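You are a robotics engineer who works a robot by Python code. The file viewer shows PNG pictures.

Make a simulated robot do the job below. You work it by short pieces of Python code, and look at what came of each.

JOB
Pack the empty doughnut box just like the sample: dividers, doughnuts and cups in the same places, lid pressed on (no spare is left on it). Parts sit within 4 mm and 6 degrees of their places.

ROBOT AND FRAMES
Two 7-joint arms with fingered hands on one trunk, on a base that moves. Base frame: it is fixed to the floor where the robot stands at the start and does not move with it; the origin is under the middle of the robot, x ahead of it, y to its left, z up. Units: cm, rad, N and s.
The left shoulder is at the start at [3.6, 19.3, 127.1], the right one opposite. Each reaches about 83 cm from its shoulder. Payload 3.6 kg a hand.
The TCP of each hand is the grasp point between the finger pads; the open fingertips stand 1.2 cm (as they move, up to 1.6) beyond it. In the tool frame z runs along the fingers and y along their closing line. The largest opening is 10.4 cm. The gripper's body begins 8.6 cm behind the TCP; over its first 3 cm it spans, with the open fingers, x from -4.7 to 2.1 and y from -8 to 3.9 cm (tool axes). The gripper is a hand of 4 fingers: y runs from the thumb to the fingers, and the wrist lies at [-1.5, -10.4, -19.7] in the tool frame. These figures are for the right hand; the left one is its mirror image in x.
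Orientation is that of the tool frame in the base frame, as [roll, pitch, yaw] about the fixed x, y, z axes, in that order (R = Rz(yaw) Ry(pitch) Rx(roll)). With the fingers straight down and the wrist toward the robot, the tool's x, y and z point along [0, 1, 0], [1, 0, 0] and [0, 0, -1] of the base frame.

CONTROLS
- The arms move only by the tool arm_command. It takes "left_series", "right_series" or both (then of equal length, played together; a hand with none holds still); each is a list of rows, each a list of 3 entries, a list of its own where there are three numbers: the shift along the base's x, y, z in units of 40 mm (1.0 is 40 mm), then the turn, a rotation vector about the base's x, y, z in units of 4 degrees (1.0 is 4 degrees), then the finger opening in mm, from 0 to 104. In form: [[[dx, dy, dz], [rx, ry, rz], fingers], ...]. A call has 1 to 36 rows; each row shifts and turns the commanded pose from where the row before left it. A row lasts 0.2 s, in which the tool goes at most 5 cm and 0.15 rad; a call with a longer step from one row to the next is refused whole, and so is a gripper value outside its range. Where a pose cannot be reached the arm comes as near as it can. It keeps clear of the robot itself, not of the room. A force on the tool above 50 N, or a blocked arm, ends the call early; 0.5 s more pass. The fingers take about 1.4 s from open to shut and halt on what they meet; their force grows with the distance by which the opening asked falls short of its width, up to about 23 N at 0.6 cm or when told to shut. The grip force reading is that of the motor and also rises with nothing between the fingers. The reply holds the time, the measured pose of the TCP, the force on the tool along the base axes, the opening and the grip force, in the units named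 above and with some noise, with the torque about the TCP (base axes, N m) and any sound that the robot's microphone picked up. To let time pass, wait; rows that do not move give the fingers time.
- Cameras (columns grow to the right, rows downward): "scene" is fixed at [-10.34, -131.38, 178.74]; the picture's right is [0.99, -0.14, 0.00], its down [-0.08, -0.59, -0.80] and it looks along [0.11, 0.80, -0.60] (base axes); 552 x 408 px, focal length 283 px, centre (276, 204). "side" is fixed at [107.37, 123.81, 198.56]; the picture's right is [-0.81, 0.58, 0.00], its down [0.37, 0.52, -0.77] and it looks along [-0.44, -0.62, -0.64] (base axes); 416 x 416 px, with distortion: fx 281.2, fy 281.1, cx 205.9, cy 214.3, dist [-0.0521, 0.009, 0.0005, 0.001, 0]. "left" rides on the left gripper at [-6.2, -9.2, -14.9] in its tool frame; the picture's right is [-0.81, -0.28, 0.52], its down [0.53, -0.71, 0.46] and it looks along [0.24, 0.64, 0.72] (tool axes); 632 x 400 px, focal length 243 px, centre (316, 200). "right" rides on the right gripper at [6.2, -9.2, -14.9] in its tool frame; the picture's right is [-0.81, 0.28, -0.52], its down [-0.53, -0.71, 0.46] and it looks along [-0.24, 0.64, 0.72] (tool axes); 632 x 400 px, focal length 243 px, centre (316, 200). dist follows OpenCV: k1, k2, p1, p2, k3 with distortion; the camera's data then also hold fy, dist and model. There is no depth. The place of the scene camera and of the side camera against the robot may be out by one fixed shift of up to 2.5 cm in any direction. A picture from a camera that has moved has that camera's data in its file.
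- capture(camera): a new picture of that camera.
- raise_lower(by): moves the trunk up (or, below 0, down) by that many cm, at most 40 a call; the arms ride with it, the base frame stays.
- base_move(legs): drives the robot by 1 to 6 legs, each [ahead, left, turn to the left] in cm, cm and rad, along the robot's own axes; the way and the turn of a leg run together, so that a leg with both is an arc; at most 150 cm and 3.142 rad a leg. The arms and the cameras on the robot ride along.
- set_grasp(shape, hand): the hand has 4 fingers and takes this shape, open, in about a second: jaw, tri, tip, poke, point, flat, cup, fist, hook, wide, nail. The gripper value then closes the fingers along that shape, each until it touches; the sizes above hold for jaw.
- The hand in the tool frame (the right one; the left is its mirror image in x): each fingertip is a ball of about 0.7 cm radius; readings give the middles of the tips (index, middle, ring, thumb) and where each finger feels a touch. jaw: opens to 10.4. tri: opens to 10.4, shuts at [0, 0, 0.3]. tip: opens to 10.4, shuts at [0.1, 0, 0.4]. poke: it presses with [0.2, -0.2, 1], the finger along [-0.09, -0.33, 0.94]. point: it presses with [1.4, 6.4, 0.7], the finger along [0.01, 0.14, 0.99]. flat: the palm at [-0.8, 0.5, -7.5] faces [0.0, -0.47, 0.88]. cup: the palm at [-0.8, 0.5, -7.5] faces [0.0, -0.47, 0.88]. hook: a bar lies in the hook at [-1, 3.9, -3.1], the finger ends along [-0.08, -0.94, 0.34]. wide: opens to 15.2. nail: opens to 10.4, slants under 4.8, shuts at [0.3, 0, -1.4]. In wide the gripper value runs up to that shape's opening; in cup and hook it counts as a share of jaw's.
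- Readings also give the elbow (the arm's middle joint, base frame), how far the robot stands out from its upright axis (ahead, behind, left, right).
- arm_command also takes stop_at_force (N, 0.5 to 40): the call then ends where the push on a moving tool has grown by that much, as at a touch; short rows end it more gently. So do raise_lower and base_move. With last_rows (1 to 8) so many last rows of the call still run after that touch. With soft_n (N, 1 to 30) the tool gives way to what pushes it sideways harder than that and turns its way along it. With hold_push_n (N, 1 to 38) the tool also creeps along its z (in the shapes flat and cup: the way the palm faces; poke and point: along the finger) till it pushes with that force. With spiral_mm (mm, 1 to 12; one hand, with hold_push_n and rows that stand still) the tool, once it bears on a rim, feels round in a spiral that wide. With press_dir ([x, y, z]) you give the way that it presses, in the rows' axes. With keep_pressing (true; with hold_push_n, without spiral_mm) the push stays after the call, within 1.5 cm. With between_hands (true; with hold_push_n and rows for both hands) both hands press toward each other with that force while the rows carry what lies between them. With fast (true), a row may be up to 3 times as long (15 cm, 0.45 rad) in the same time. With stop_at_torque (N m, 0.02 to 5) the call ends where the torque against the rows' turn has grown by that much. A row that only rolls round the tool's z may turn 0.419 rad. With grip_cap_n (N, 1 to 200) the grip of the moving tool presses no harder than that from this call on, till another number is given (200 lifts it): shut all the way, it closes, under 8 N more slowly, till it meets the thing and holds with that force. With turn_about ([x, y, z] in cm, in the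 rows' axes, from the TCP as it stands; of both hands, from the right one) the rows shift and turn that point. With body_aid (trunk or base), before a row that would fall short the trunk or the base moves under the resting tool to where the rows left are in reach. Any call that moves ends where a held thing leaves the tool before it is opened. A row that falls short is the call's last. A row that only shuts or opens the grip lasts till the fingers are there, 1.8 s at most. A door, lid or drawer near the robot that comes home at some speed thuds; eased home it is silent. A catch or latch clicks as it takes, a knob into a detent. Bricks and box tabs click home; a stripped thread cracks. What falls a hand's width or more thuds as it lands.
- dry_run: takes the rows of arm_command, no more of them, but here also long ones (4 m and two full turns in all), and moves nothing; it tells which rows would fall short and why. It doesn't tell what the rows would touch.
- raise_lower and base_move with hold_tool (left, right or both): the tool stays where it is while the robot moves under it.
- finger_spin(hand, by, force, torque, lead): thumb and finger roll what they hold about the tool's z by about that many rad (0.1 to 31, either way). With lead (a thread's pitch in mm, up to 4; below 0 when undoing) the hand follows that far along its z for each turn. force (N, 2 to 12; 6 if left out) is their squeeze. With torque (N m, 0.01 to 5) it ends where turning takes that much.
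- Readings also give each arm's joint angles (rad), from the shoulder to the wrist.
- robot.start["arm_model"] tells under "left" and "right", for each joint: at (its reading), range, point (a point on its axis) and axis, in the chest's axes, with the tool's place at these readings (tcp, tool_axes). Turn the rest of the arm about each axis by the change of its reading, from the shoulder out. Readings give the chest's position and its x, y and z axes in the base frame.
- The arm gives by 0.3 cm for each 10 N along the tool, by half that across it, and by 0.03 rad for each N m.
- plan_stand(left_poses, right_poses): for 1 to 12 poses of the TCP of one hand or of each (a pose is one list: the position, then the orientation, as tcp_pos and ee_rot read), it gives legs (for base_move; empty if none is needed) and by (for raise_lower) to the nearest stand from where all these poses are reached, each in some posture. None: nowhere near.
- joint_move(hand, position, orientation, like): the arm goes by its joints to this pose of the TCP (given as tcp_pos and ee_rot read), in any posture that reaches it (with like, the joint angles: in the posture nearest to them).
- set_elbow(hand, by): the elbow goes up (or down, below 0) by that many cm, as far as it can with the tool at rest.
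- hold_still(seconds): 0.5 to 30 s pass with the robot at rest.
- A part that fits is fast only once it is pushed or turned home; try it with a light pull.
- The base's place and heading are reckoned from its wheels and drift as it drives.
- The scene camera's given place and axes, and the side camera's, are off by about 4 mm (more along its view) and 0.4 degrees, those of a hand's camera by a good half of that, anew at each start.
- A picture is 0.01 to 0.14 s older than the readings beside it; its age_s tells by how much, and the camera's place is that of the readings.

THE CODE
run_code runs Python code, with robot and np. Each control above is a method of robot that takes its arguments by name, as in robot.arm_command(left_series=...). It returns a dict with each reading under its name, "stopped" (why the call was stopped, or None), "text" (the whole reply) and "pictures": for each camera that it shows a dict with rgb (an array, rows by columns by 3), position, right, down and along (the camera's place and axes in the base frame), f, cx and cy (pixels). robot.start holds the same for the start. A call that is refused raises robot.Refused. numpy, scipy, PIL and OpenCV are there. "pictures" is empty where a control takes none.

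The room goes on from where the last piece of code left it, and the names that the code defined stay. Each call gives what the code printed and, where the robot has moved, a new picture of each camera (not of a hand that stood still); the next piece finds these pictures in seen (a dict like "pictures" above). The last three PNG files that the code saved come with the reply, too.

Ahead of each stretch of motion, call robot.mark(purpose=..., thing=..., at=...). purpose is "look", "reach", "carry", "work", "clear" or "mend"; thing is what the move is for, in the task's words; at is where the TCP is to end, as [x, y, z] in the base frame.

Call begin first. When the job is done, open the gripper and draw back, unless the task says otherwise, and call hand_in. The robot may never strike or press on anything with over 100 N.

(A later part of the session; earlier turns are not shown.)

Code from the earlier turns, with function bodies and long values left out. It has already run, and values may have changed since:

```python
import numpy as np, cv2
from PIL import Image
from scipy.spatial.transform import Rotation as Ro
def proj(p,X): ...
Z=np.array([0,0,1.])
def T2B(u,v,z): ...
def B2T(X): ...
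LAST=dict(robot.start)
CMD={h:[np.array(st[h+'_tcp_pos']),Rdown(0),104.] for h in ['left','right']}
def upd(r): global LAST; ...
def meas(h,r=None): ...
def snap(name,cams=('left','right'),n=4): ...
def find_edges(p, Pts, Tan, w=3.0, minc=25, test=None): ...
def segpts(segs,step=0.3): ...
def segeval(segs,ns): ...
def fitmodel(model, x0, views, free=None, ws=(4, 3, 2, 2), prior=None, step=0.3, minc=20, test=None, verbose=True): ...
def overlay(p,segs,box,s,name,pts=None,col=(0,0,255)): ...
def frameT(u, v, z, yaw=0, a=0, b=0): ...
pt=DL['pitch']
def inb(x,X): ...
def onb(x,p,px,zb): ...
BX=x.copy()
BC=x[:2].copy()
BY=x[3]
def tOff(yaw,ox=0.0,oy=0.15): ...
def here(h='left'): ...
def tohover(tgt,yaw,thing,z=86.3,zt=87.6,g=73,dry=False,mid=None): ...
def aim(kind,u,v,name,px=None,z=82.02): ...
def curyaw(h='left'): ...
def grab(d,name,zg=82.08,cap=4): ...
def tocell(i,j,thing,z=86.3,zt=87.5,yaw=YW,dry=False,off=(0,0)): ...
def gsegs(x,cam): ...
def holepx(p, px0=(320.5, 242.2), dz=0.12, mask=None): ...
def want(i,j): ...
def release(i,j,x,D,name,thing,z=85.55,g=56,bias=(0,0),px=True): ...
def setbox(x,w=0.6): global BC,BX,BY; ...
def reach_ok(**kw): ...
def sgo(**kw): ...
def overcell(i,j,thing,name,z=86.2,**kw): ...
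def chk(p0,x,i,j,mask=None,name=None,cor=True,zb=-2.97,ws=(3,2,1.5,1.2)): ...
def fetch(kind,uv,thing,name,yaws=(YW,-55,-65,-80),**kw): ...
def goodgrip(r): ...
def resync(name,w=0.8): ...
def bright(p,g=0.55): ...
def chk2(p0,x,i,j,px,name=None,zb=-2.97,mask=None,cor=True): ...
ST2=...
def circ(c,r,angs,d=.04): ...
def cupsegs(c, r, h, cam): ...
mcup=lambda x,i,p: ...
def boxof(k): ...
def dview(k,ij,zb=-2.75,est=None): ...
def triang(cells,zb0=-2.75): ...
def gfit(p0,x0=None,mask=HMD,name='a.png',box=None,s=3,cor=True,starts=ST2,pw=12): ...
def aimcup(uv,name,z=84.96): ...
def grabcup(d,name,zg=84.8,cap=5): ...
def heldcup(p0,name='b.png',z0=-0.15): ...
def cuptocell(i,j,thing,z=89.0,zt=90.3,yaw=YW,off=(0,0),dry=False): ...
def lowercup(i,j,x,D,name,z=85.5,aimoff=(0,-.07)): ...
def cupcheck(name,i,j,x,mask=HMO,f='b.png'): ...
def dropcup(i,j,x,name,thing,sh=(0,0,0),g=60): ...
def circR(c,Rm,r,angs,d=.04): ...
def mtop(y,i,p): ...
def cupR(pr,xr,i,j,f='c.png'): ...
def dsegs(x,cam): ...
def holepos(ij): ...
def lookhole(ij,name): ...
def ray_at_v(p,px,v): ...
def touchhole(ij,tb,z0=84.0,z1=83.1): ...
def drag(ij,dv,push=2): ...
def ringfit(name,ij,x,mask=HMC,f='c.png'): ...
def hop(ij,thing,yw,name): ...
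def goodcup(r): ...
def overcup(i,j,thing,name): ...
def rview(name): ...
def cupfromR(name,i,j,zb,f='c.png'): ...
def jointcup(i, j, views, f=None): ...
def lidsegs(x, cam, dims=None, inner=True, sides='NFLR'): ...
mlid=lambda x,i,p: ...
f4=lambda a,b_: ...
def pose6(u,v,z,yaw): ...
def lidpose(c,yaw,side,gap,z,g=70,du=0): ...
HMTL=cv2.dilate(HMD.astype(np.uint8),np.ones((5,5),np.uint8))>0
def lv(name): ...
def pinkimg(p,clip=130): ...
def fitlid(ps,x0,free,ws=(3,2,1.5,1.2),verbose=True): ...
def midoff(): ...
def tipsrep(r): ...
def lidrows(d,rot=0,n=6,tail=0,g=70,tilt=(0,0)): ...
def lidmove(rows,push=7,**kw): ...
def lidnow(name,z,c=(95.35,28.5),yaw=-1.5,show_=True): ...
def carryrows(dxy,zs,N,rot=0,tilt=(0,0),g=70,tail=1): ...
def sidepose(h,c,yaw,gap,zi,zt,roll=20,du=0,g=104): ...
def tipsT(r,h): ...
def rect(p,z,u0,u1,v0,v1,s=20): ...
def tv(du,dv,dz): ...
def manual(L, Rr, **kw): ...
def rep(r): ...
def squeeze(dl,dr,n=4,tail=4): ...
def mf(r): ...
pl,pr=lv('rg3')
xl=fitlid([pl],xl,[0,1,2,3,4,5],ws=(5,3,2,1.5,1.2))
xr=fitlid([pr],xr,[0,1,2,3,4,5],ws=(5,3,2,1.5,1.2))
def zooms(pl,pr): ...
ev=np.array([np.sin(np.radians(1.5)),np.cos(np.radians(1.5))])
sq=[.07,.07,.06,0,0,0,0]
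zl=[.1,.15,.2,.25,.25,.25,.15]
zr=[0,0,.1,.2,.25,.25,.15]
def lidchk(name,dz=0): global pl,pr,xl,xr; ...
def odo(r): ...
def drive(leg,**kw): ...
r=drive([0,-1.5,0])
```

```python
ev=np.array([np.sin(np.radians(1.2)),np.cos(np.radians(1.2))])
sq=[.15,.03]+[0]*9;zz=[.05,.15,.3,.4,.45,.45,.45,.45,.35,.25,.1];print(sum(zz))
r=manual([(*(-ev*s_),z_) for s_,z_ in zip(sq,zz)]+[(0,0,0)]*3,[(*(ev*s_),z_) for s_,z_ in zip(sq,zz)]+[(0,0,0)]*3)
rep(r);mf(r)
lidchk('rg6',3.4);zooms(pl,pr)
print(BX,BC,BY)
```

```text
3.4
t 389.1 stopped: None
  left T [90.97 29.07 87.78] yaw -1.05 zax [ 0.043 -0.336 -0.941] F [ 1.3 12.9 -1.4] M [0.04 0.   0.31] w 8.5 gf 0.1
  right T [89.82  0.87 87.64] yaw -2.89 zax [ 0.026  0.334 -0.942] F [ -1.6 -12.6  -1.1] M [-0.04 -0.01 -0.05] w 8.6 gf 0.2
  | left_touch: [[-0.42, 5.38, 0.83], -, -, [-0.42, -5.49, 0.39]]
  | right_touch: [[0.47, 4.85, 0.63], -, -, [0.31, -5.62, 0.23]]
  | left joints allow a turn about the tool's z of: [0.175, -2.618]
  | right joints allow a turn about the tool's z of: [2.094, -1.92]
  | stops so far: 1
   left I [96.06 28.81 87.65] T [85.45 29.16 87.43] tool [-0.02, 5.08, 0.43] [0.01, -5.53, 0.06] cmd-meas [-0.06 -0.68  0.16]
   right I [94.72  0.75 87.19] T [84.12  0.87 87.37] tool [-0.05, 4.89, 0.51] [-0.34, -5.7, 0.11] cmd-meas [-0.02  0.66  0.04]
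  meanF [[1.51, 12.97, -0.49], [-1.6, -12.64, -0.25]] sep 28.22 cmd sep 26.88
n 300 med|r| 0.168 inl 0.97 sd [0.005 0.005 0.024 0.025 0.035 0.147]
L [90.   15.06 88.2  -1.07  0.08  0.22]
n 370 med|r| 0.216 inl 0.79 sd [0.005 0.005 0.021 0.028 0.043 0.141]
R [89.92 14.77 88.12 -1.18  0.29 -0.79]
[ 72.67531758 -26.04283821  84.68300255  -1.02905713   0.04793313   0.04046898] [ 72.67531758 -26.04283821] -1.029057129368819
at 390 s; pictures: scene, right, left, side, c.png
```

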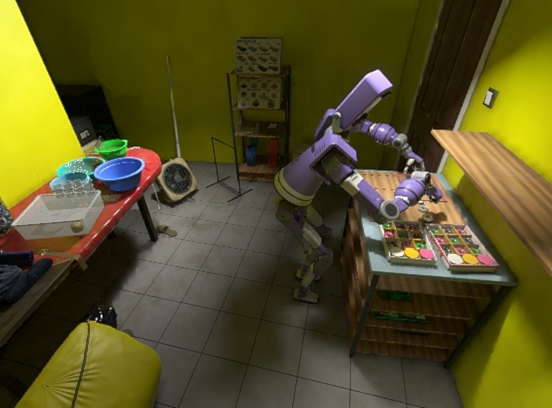

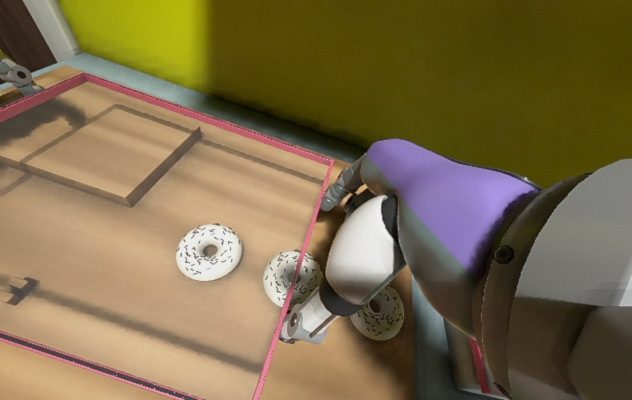

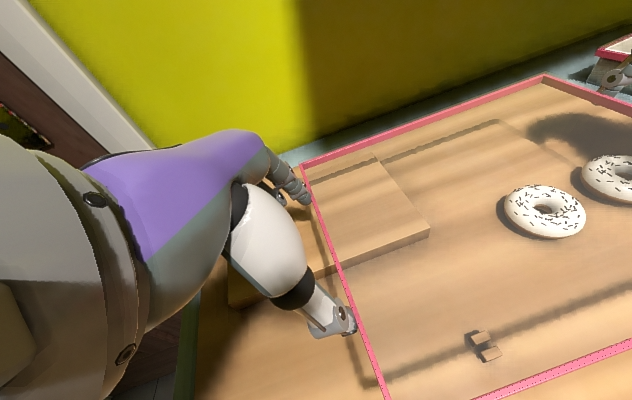

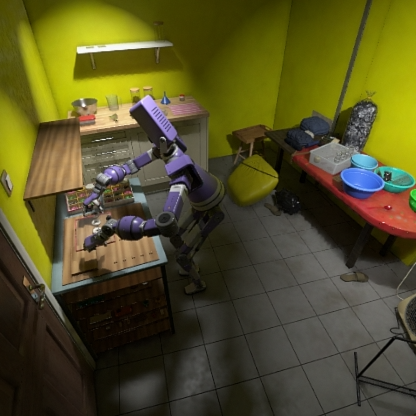

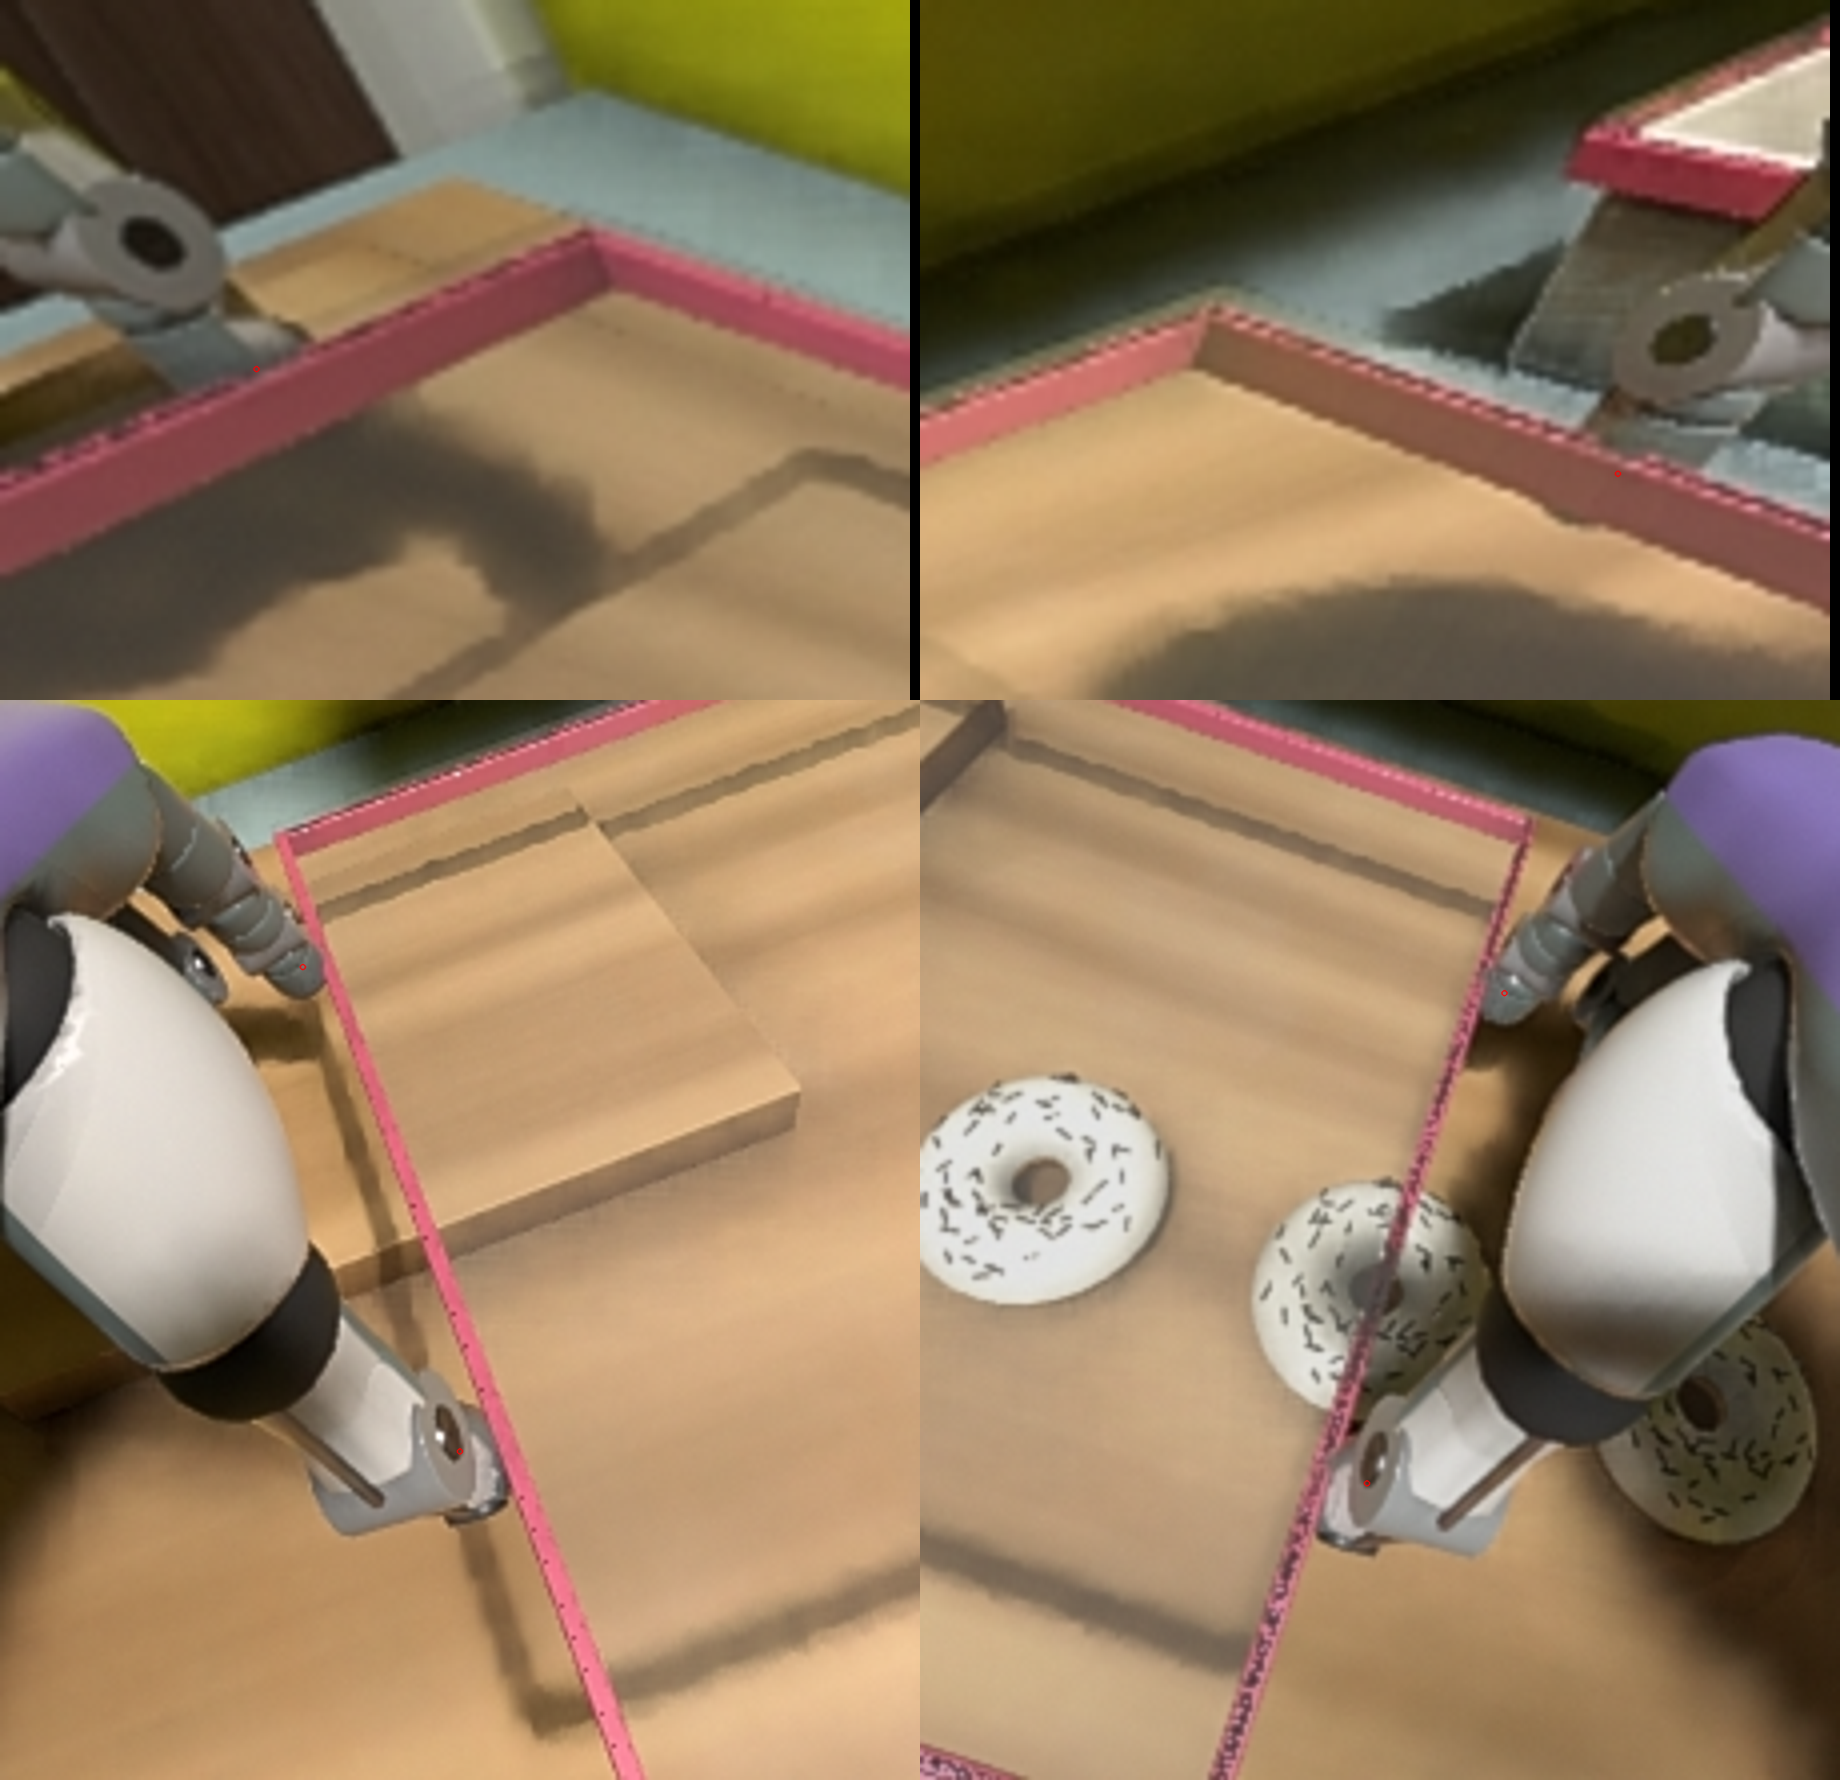

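```python
lc=(xl[:2]+xr[:2])/2;D=T2B(*(BC-lc),0);o0=odo(LAST);hd=o0[2]
leg=[D[0]*np.cos(hd)+D[1]*np.sin(hd),-D[0]*np.sin(hd)+D[1]*np.cos(hd),0];print(leg)
robot.mark(purpose='carry',thing='lid',at=[float(a) for a in meas('left')[0]+D])
pm0=(meas('left')[0]+meas('right')[0])/2
r=drive(leg);rep(r);print(r['text'].split('\n')[-1])
lidchk('rg7',B2T((meas('left')[0]+meas('right')[0])/2-pm0))
overlay(pl,mlid(xl,0,pl),(150,0,632,400),3,'a.png');overlay(pr,mlid(xr,0,pr),(0,0,482,400),3,'b.png')
```

```text
[np.float64(-14.11720400207311), np.float64(-42.157437799319894), 0]
odo [30.82  -2.4   -0.331] -> [  4.4   -37.09   -0.328]
t 406.5 stopped: None
  left T [ 74.08 -11.3   87.73] yaw -1.15 zax [ 0.044 -0.335 -0.941] F [ 1.3 12.6 -0.4] M [ 0.08 -0.03  0.4 ] w 8.53 gf 0.0
  right T [ 72.93 -39.53  87.66] yaw -2.86 zax [ 0.027  0.337 -0.941] F [ -1.4 -12.5  -0.3] M [-0.03  0.04 -0.08] w 8.56 gf 0.1
  | left_touch: [[-0.41, 5.4, 0.96], -, -, [-0.52, -5.52, 0.29]]
  | right_touch: [[0.39, 4.85, 0.56], -, -, [0.22, -5.64, 0.28]]
  | stops so far: 1
   left I [ 79.13 -11.62  87.61] T [ 68.56 -11.2   87.38] tool [-0.07, 5.04, 0.44] [0.01, -5.53, 0.06] cmd-meas [-0.06 -0.35  0.21]
   right I [ 77.83 -39.65  87.22] T [ 67.23 -39.53  87.38] tool [-0.05, 4.89, 0.51] [-0.34, -5.7, 0.11] cmd-meas [0.06 1.01 0.02]
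stops so far: 1
n 278 med|r| 0.159 inl 0.95 sd [0.005 0.007 0.022 0.035 0.032 0.142]
L [ 73.21 -25.23  88.21  -1.28   0.07   0.59]
n 352 med|r| 0.353 inl 0.79 sd [0.005 0.007 0.024 0.031 0.055 0.143]
R [ 73.15 -25.58  88.21  -1.37   0.13  -0.08]
at 408 s; pictures: scene, right, left, side, a.png, b.png
```

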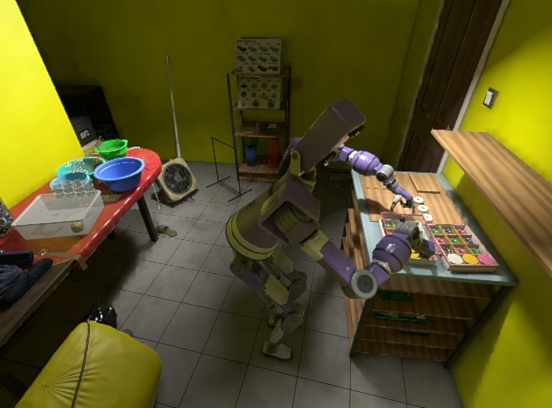

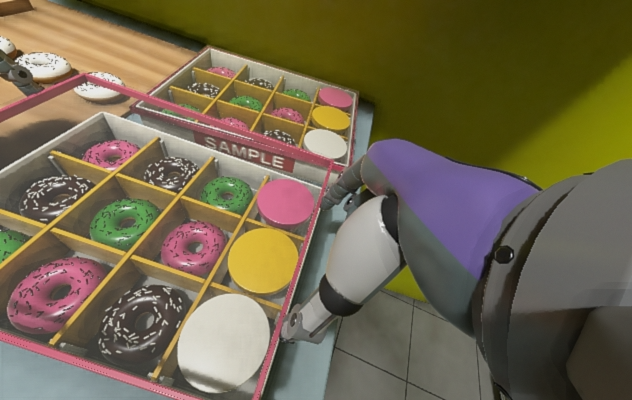

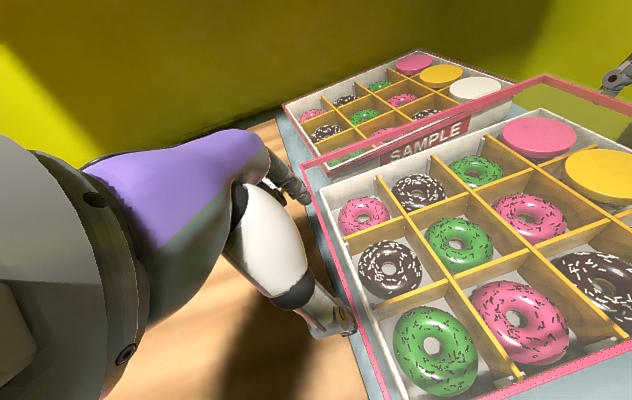

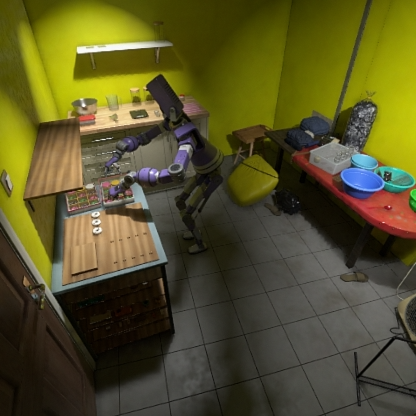

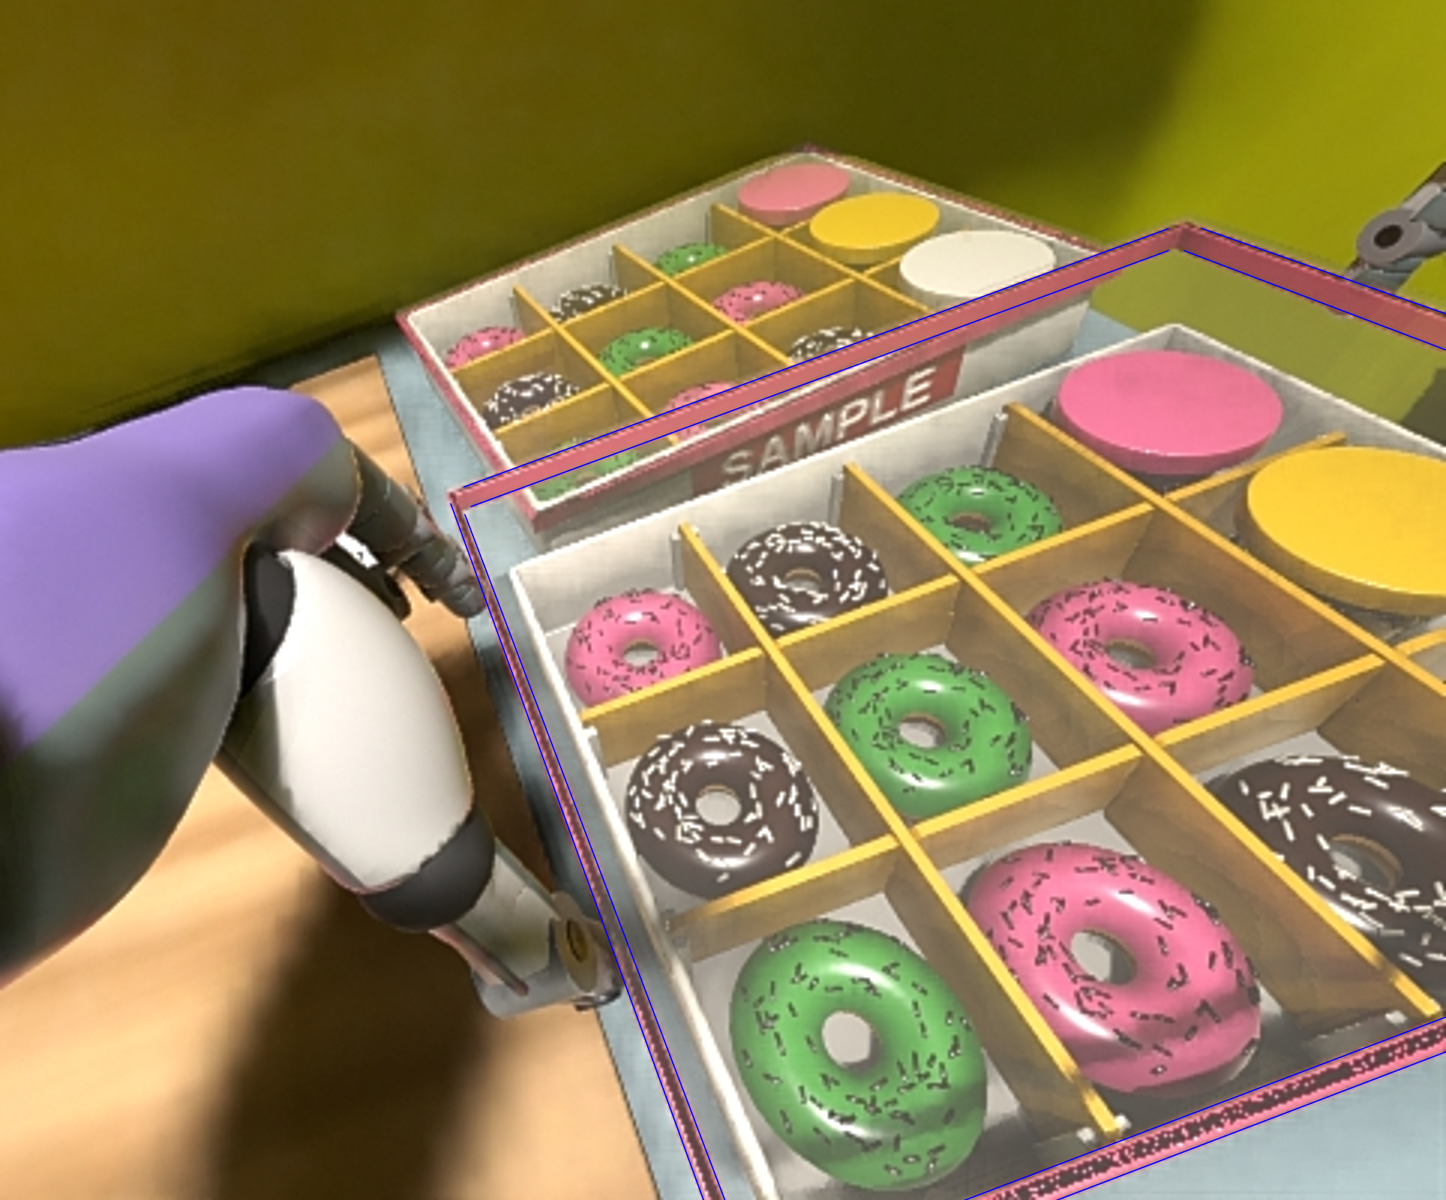

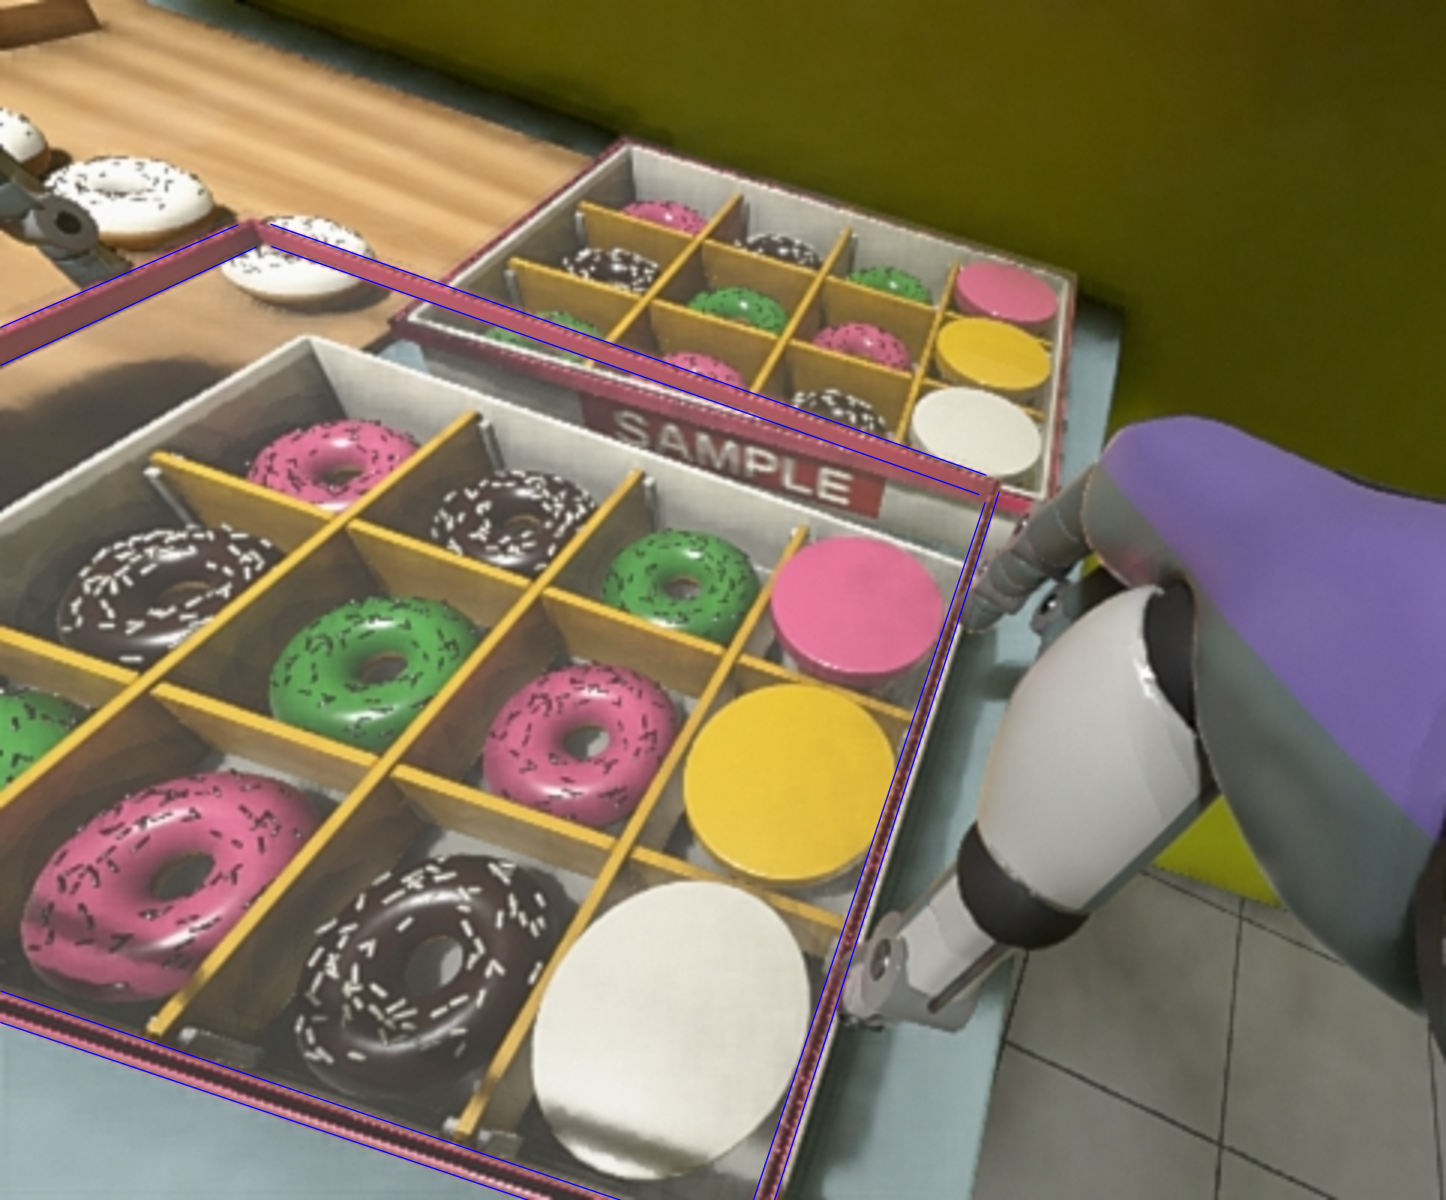

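```python
def lidmask(p,x,base,wd=2):
    m=np.zeros((400,632),np.uint8);o_,R_=frameT(*x[:6]);W,L,H,t=x[6:10];w,l=W/2,L/2
    for (a0,a1,c0,c1) in((-w,-w+t,-l,l),(w-t,w,-l,l),(-w,w,-l,-l+t),(-w,w,l-t,l)):
        pts=np.array([o_+R_@np.array([a,c,z]) for a in(a0,a1) for c in(c0,c1) for z in(-H,.25)])
        q=proj(p,pts);cv2.fillConvexPoly(m,cv2.convexHull(np.round(q*4).astype(np.int32)),1,cv2.LINE_8,2)
    m=cv2.dilate(m,np.ones((2*wd+1,2*wd+1),np.uint8))>0
    return m
print(HMTL.dtype,HMTL.mean(),HMTL[300,50],HMTL[50,600]); print(ST2)
```

```text
bool 0.2770806962025317 True False
[(0, 0, 0), (0.2, 0, 0), (-0.2, 0, 0), (0, 0.2, 0), (0, -0.2, 0), (0, 0, 0.2), (0, 0, -0.2), (0.2, 0, 0.2), (-0.2, 0, -0.2), (0.2, 0.2, 0), (-0.2, -0.2, 0), (0.2, -0.2, 0), (-0.2, 0.2, 0)]
at 408 s; pictures: none, as the robot has not moved
```

```python
handL=np.zeros((400,632),np.uint8);cv2.fillPoly(handL,[np.array([(0,130),(255,122),(312,190),(314,210),(305,262),(352,305),(360,340),(310,345),(250,290),(150,335),(135,400),(0,400)])],1);handL=handL>0
handR=np.zeros((400,632),np.uint8);cv2.fillPoly(handR,[np.array([(632,130),(368,135),(320,195),(320,215),(322,275),(278,320),(278,345),(330,345),(400,275),(470,340),(490,400),(632,400)])],1);handR=handR>0
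ST3=[(a,b,0) for a in(-.5,-.25,0,.25,.5) for b in(-.5,-.25,0,.25,.5)]
def boxes(x0l,x0r,starts=ST3):
    global bl,br
    bl,_=gfit(pl,x0l,handL|lidmask(pl,xl,None),'a.png',(280,80,632,400),4,False,starts)
    br,_=gfit(pr,x0r,handR|lidmask(pr,xr,None),'b.png',(0,80,352,400),4,False,starts)
    for nm,x,b in(('L',xl,bl),('R',xr,br)): print(nm,'box-lid',(b[:6]-x[:6]).round(2))
boxes(np.r_[72.7,-26,BX[2:]],np.r_[72.7,-26.3,BX[2:]])
```

```text
box [ 72.708 -25.672  84.668  -1.347  -0.092   0.209] inl 326 / 374
box [ 72.668 -26.523  84.69   -1.406   0.151  -0.144] inl 318 / 374
L box-lid [-0.5  -0.44 -3.54 -0.07 -0.16 -0.38]
R box-lid [-0.48 -0.94 -3.52 -0.04  0.02 -0.07]
at 408 s; pictures: a.png, b.png
```

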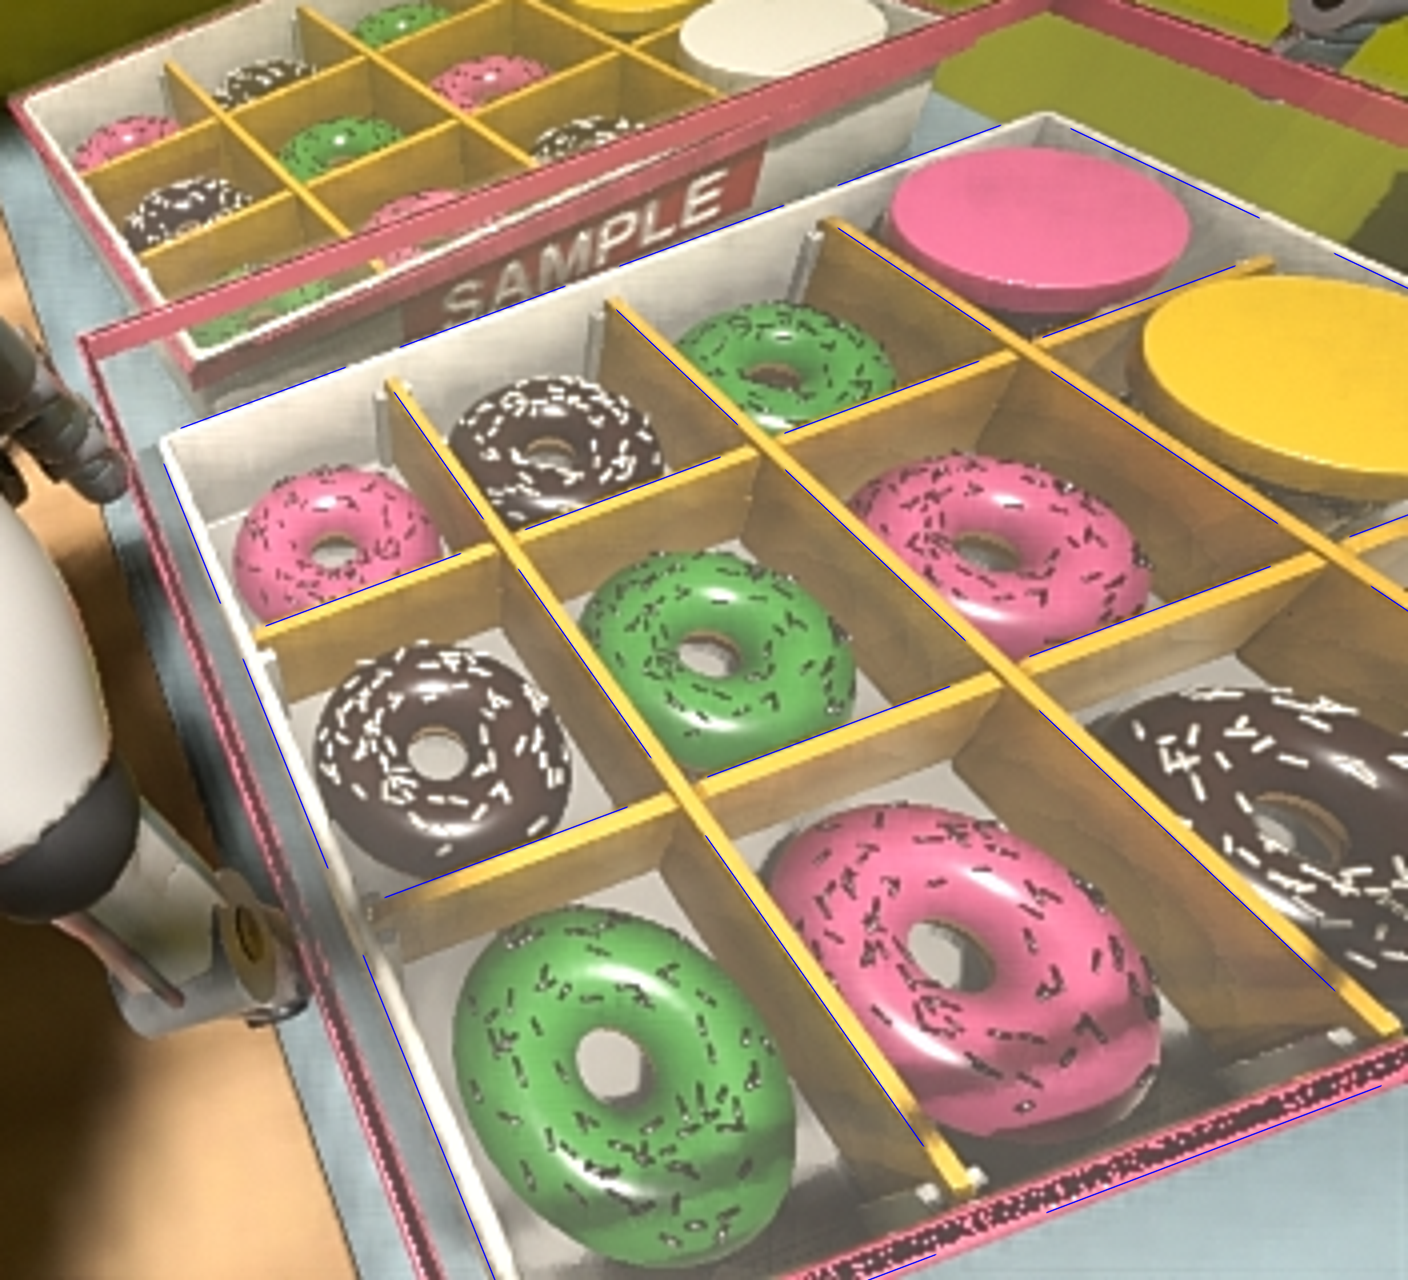

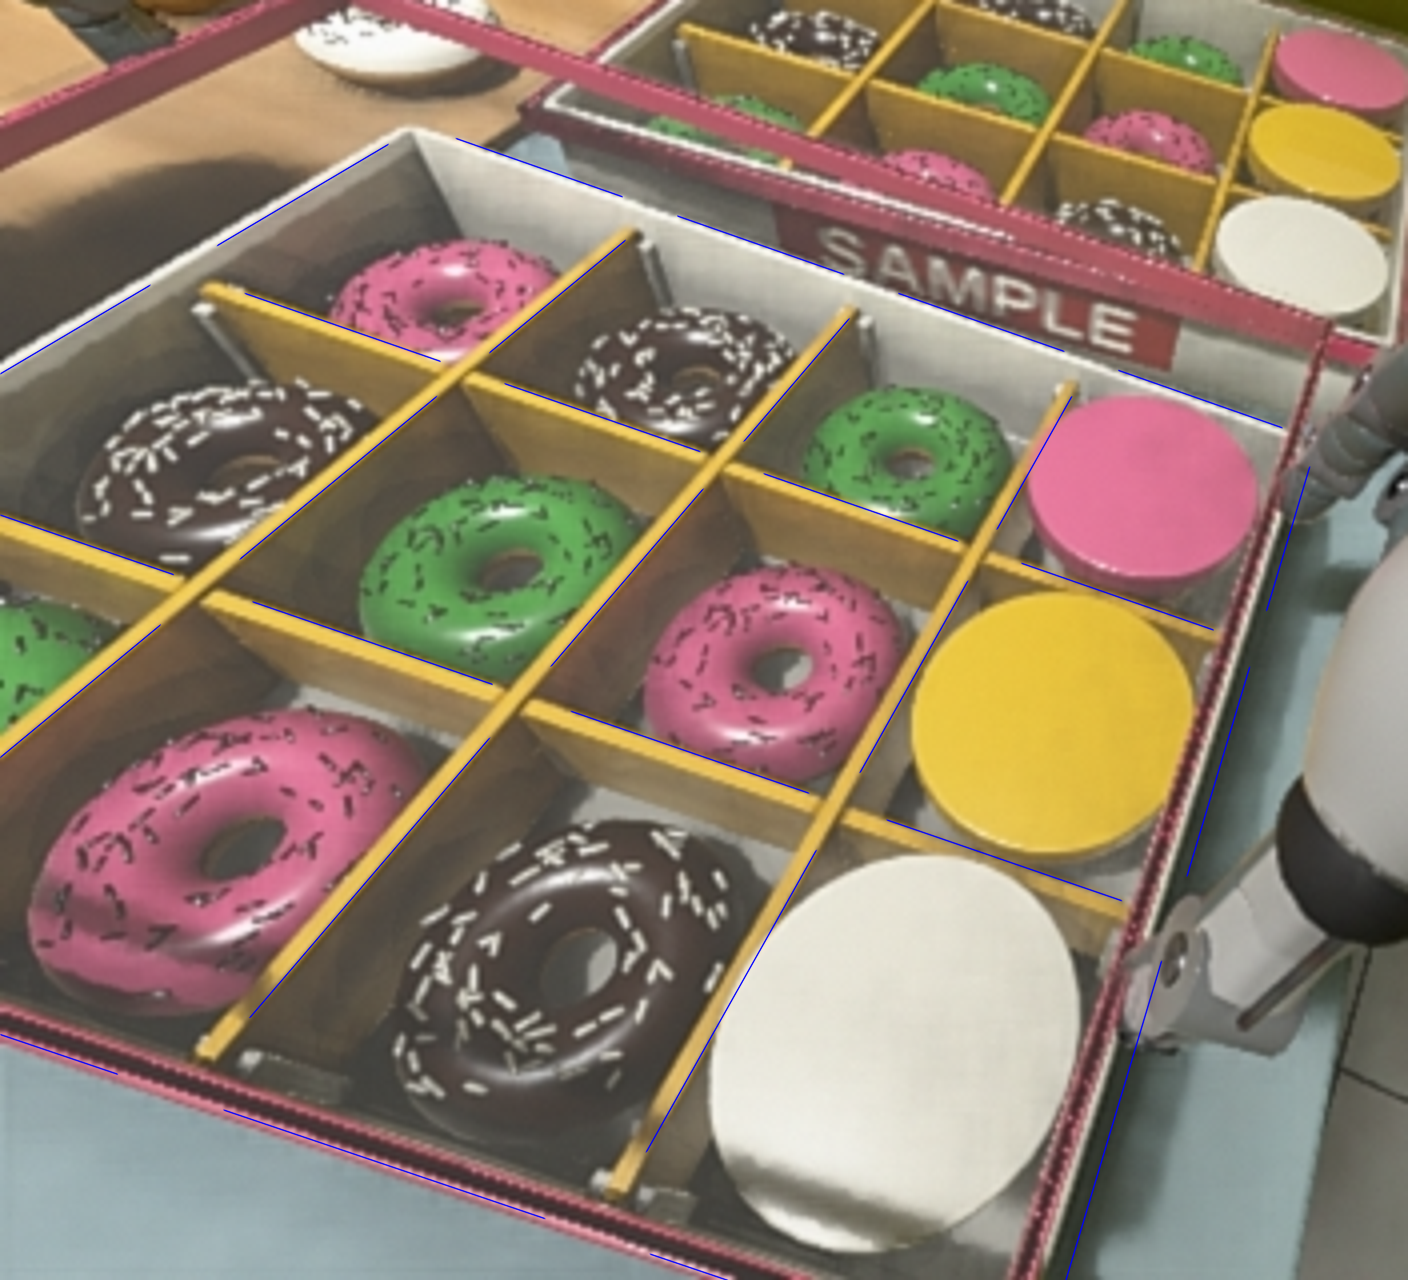

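```python
def gsegs2(x,cam=None):
    o_,R_=frameT(*x[:4],*x[4:6]);X=lambda a,c,z:o_+R_@np.array([a,c,z])
    w,l=19.87/2,26.27/2;tw=.25;hw=.125;S=[]
    A=[-w+tw,-pt/2,pt/2,w-tw];C=[-l+tw,-pt,0,pt,l-tw]
    for a,zz,ht in((-w+hw,0,hw),(-pt/2,-.5,.12),(pt/2,-.5,.12),(w-hw,0,hw)):
        for sg in(-1,1):
            for k in range(4): S.append((X(a+sg*ht,C[k]+.8,zz),X(a+sg*ht,C[k+1]-.8,zz)))
    for c,zz,ht in((-l+hw,0,hw),(-pt,-.5,.12),(0,-.5,.12),(pt,-.5,.12),(l-hw,0,hw)):
        for sg in(-1,1):
            for k in range(3): S.append((X(A[k]+.8,c+sg*ht,zz),X(A[k+1]-.8,c+sg*ht,zz)))
    return S
def gfit2(p0,x0,mask,name=None,box=None,s=4,starts=[(a,b,0) for a in(-.12,0,.12) for b in(-.12,0,.12)],pw=12):
    p=dict(p0);p['mask']=mask;best=None;mdl=lambda x,i,p:gsegs2(x)
    for s_ in starts:
        xs=np.array(x0,float);xs[:3]+=s_;xs[4:6]=0
        x=fitmodel(mdl,xs,[p],free=[0,1,2,3],ws=(1.5,1.2),minc=6,verbose=False)
        x=fitmodel(mdl,x,[p],ws=(1.0,),minc=6,prior=lambda x:np.repeat(x[4:6],pw),verbose=False)
        S_=mdl(x,0,p);Pp,Tt=segeval(S_,segpts(S_));f,n,ok=find_edges(p,Pp,Tt,1.0,6);rr=abs(((proj(p,Pp)-f)*n).sum(1))
        sc=((rr<.4)&ok).sum()
        if best is None or sc>best[0]: best=(sc,x,ok.sum())
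    x=best[1];print('box',x.round(3),'inl',best[0],'/',best[2])
    if name: overlay(p,gsegs2(x),box,s,name)
    return x
def boxes(x0l,x0r):
    global bl,br
    bl=gfit2(pl,x0l,handL|lidmask(pl,xl,None),'a.png',(280,80,632,400))
    br=gfit2(pr,x0r,handR|lidmask(pr,xr,None),'b.png',(0,80,352,400))
    for nm,x,b in(('L',xl,bl),('R',xr,br)): print(nm,'box-lid',(b[:6]-x[:6]).round(2))
boxes(np.r_[72.71,-25.91,84.67,-1.35,0,0],np.r_[72.67,-26.28,84.69,-1.4,0,0])
```

```text
box [ 72.678 -25.961  84.701  -1.348   0.007   0.286] inl 392 / 744
box [ 72.617 -26.228  84.733  -1.349  -0.011  -0.117] inl 387 / 691
L box-lid [-0.53 -0.73 -3.51 -0.07 -0.06 -0.3 ]
R box-lid [-0.53 -0.64 -3.48  0.02 -0.14 -0.04]
at 408 s; pictures: a.png, b.png
```

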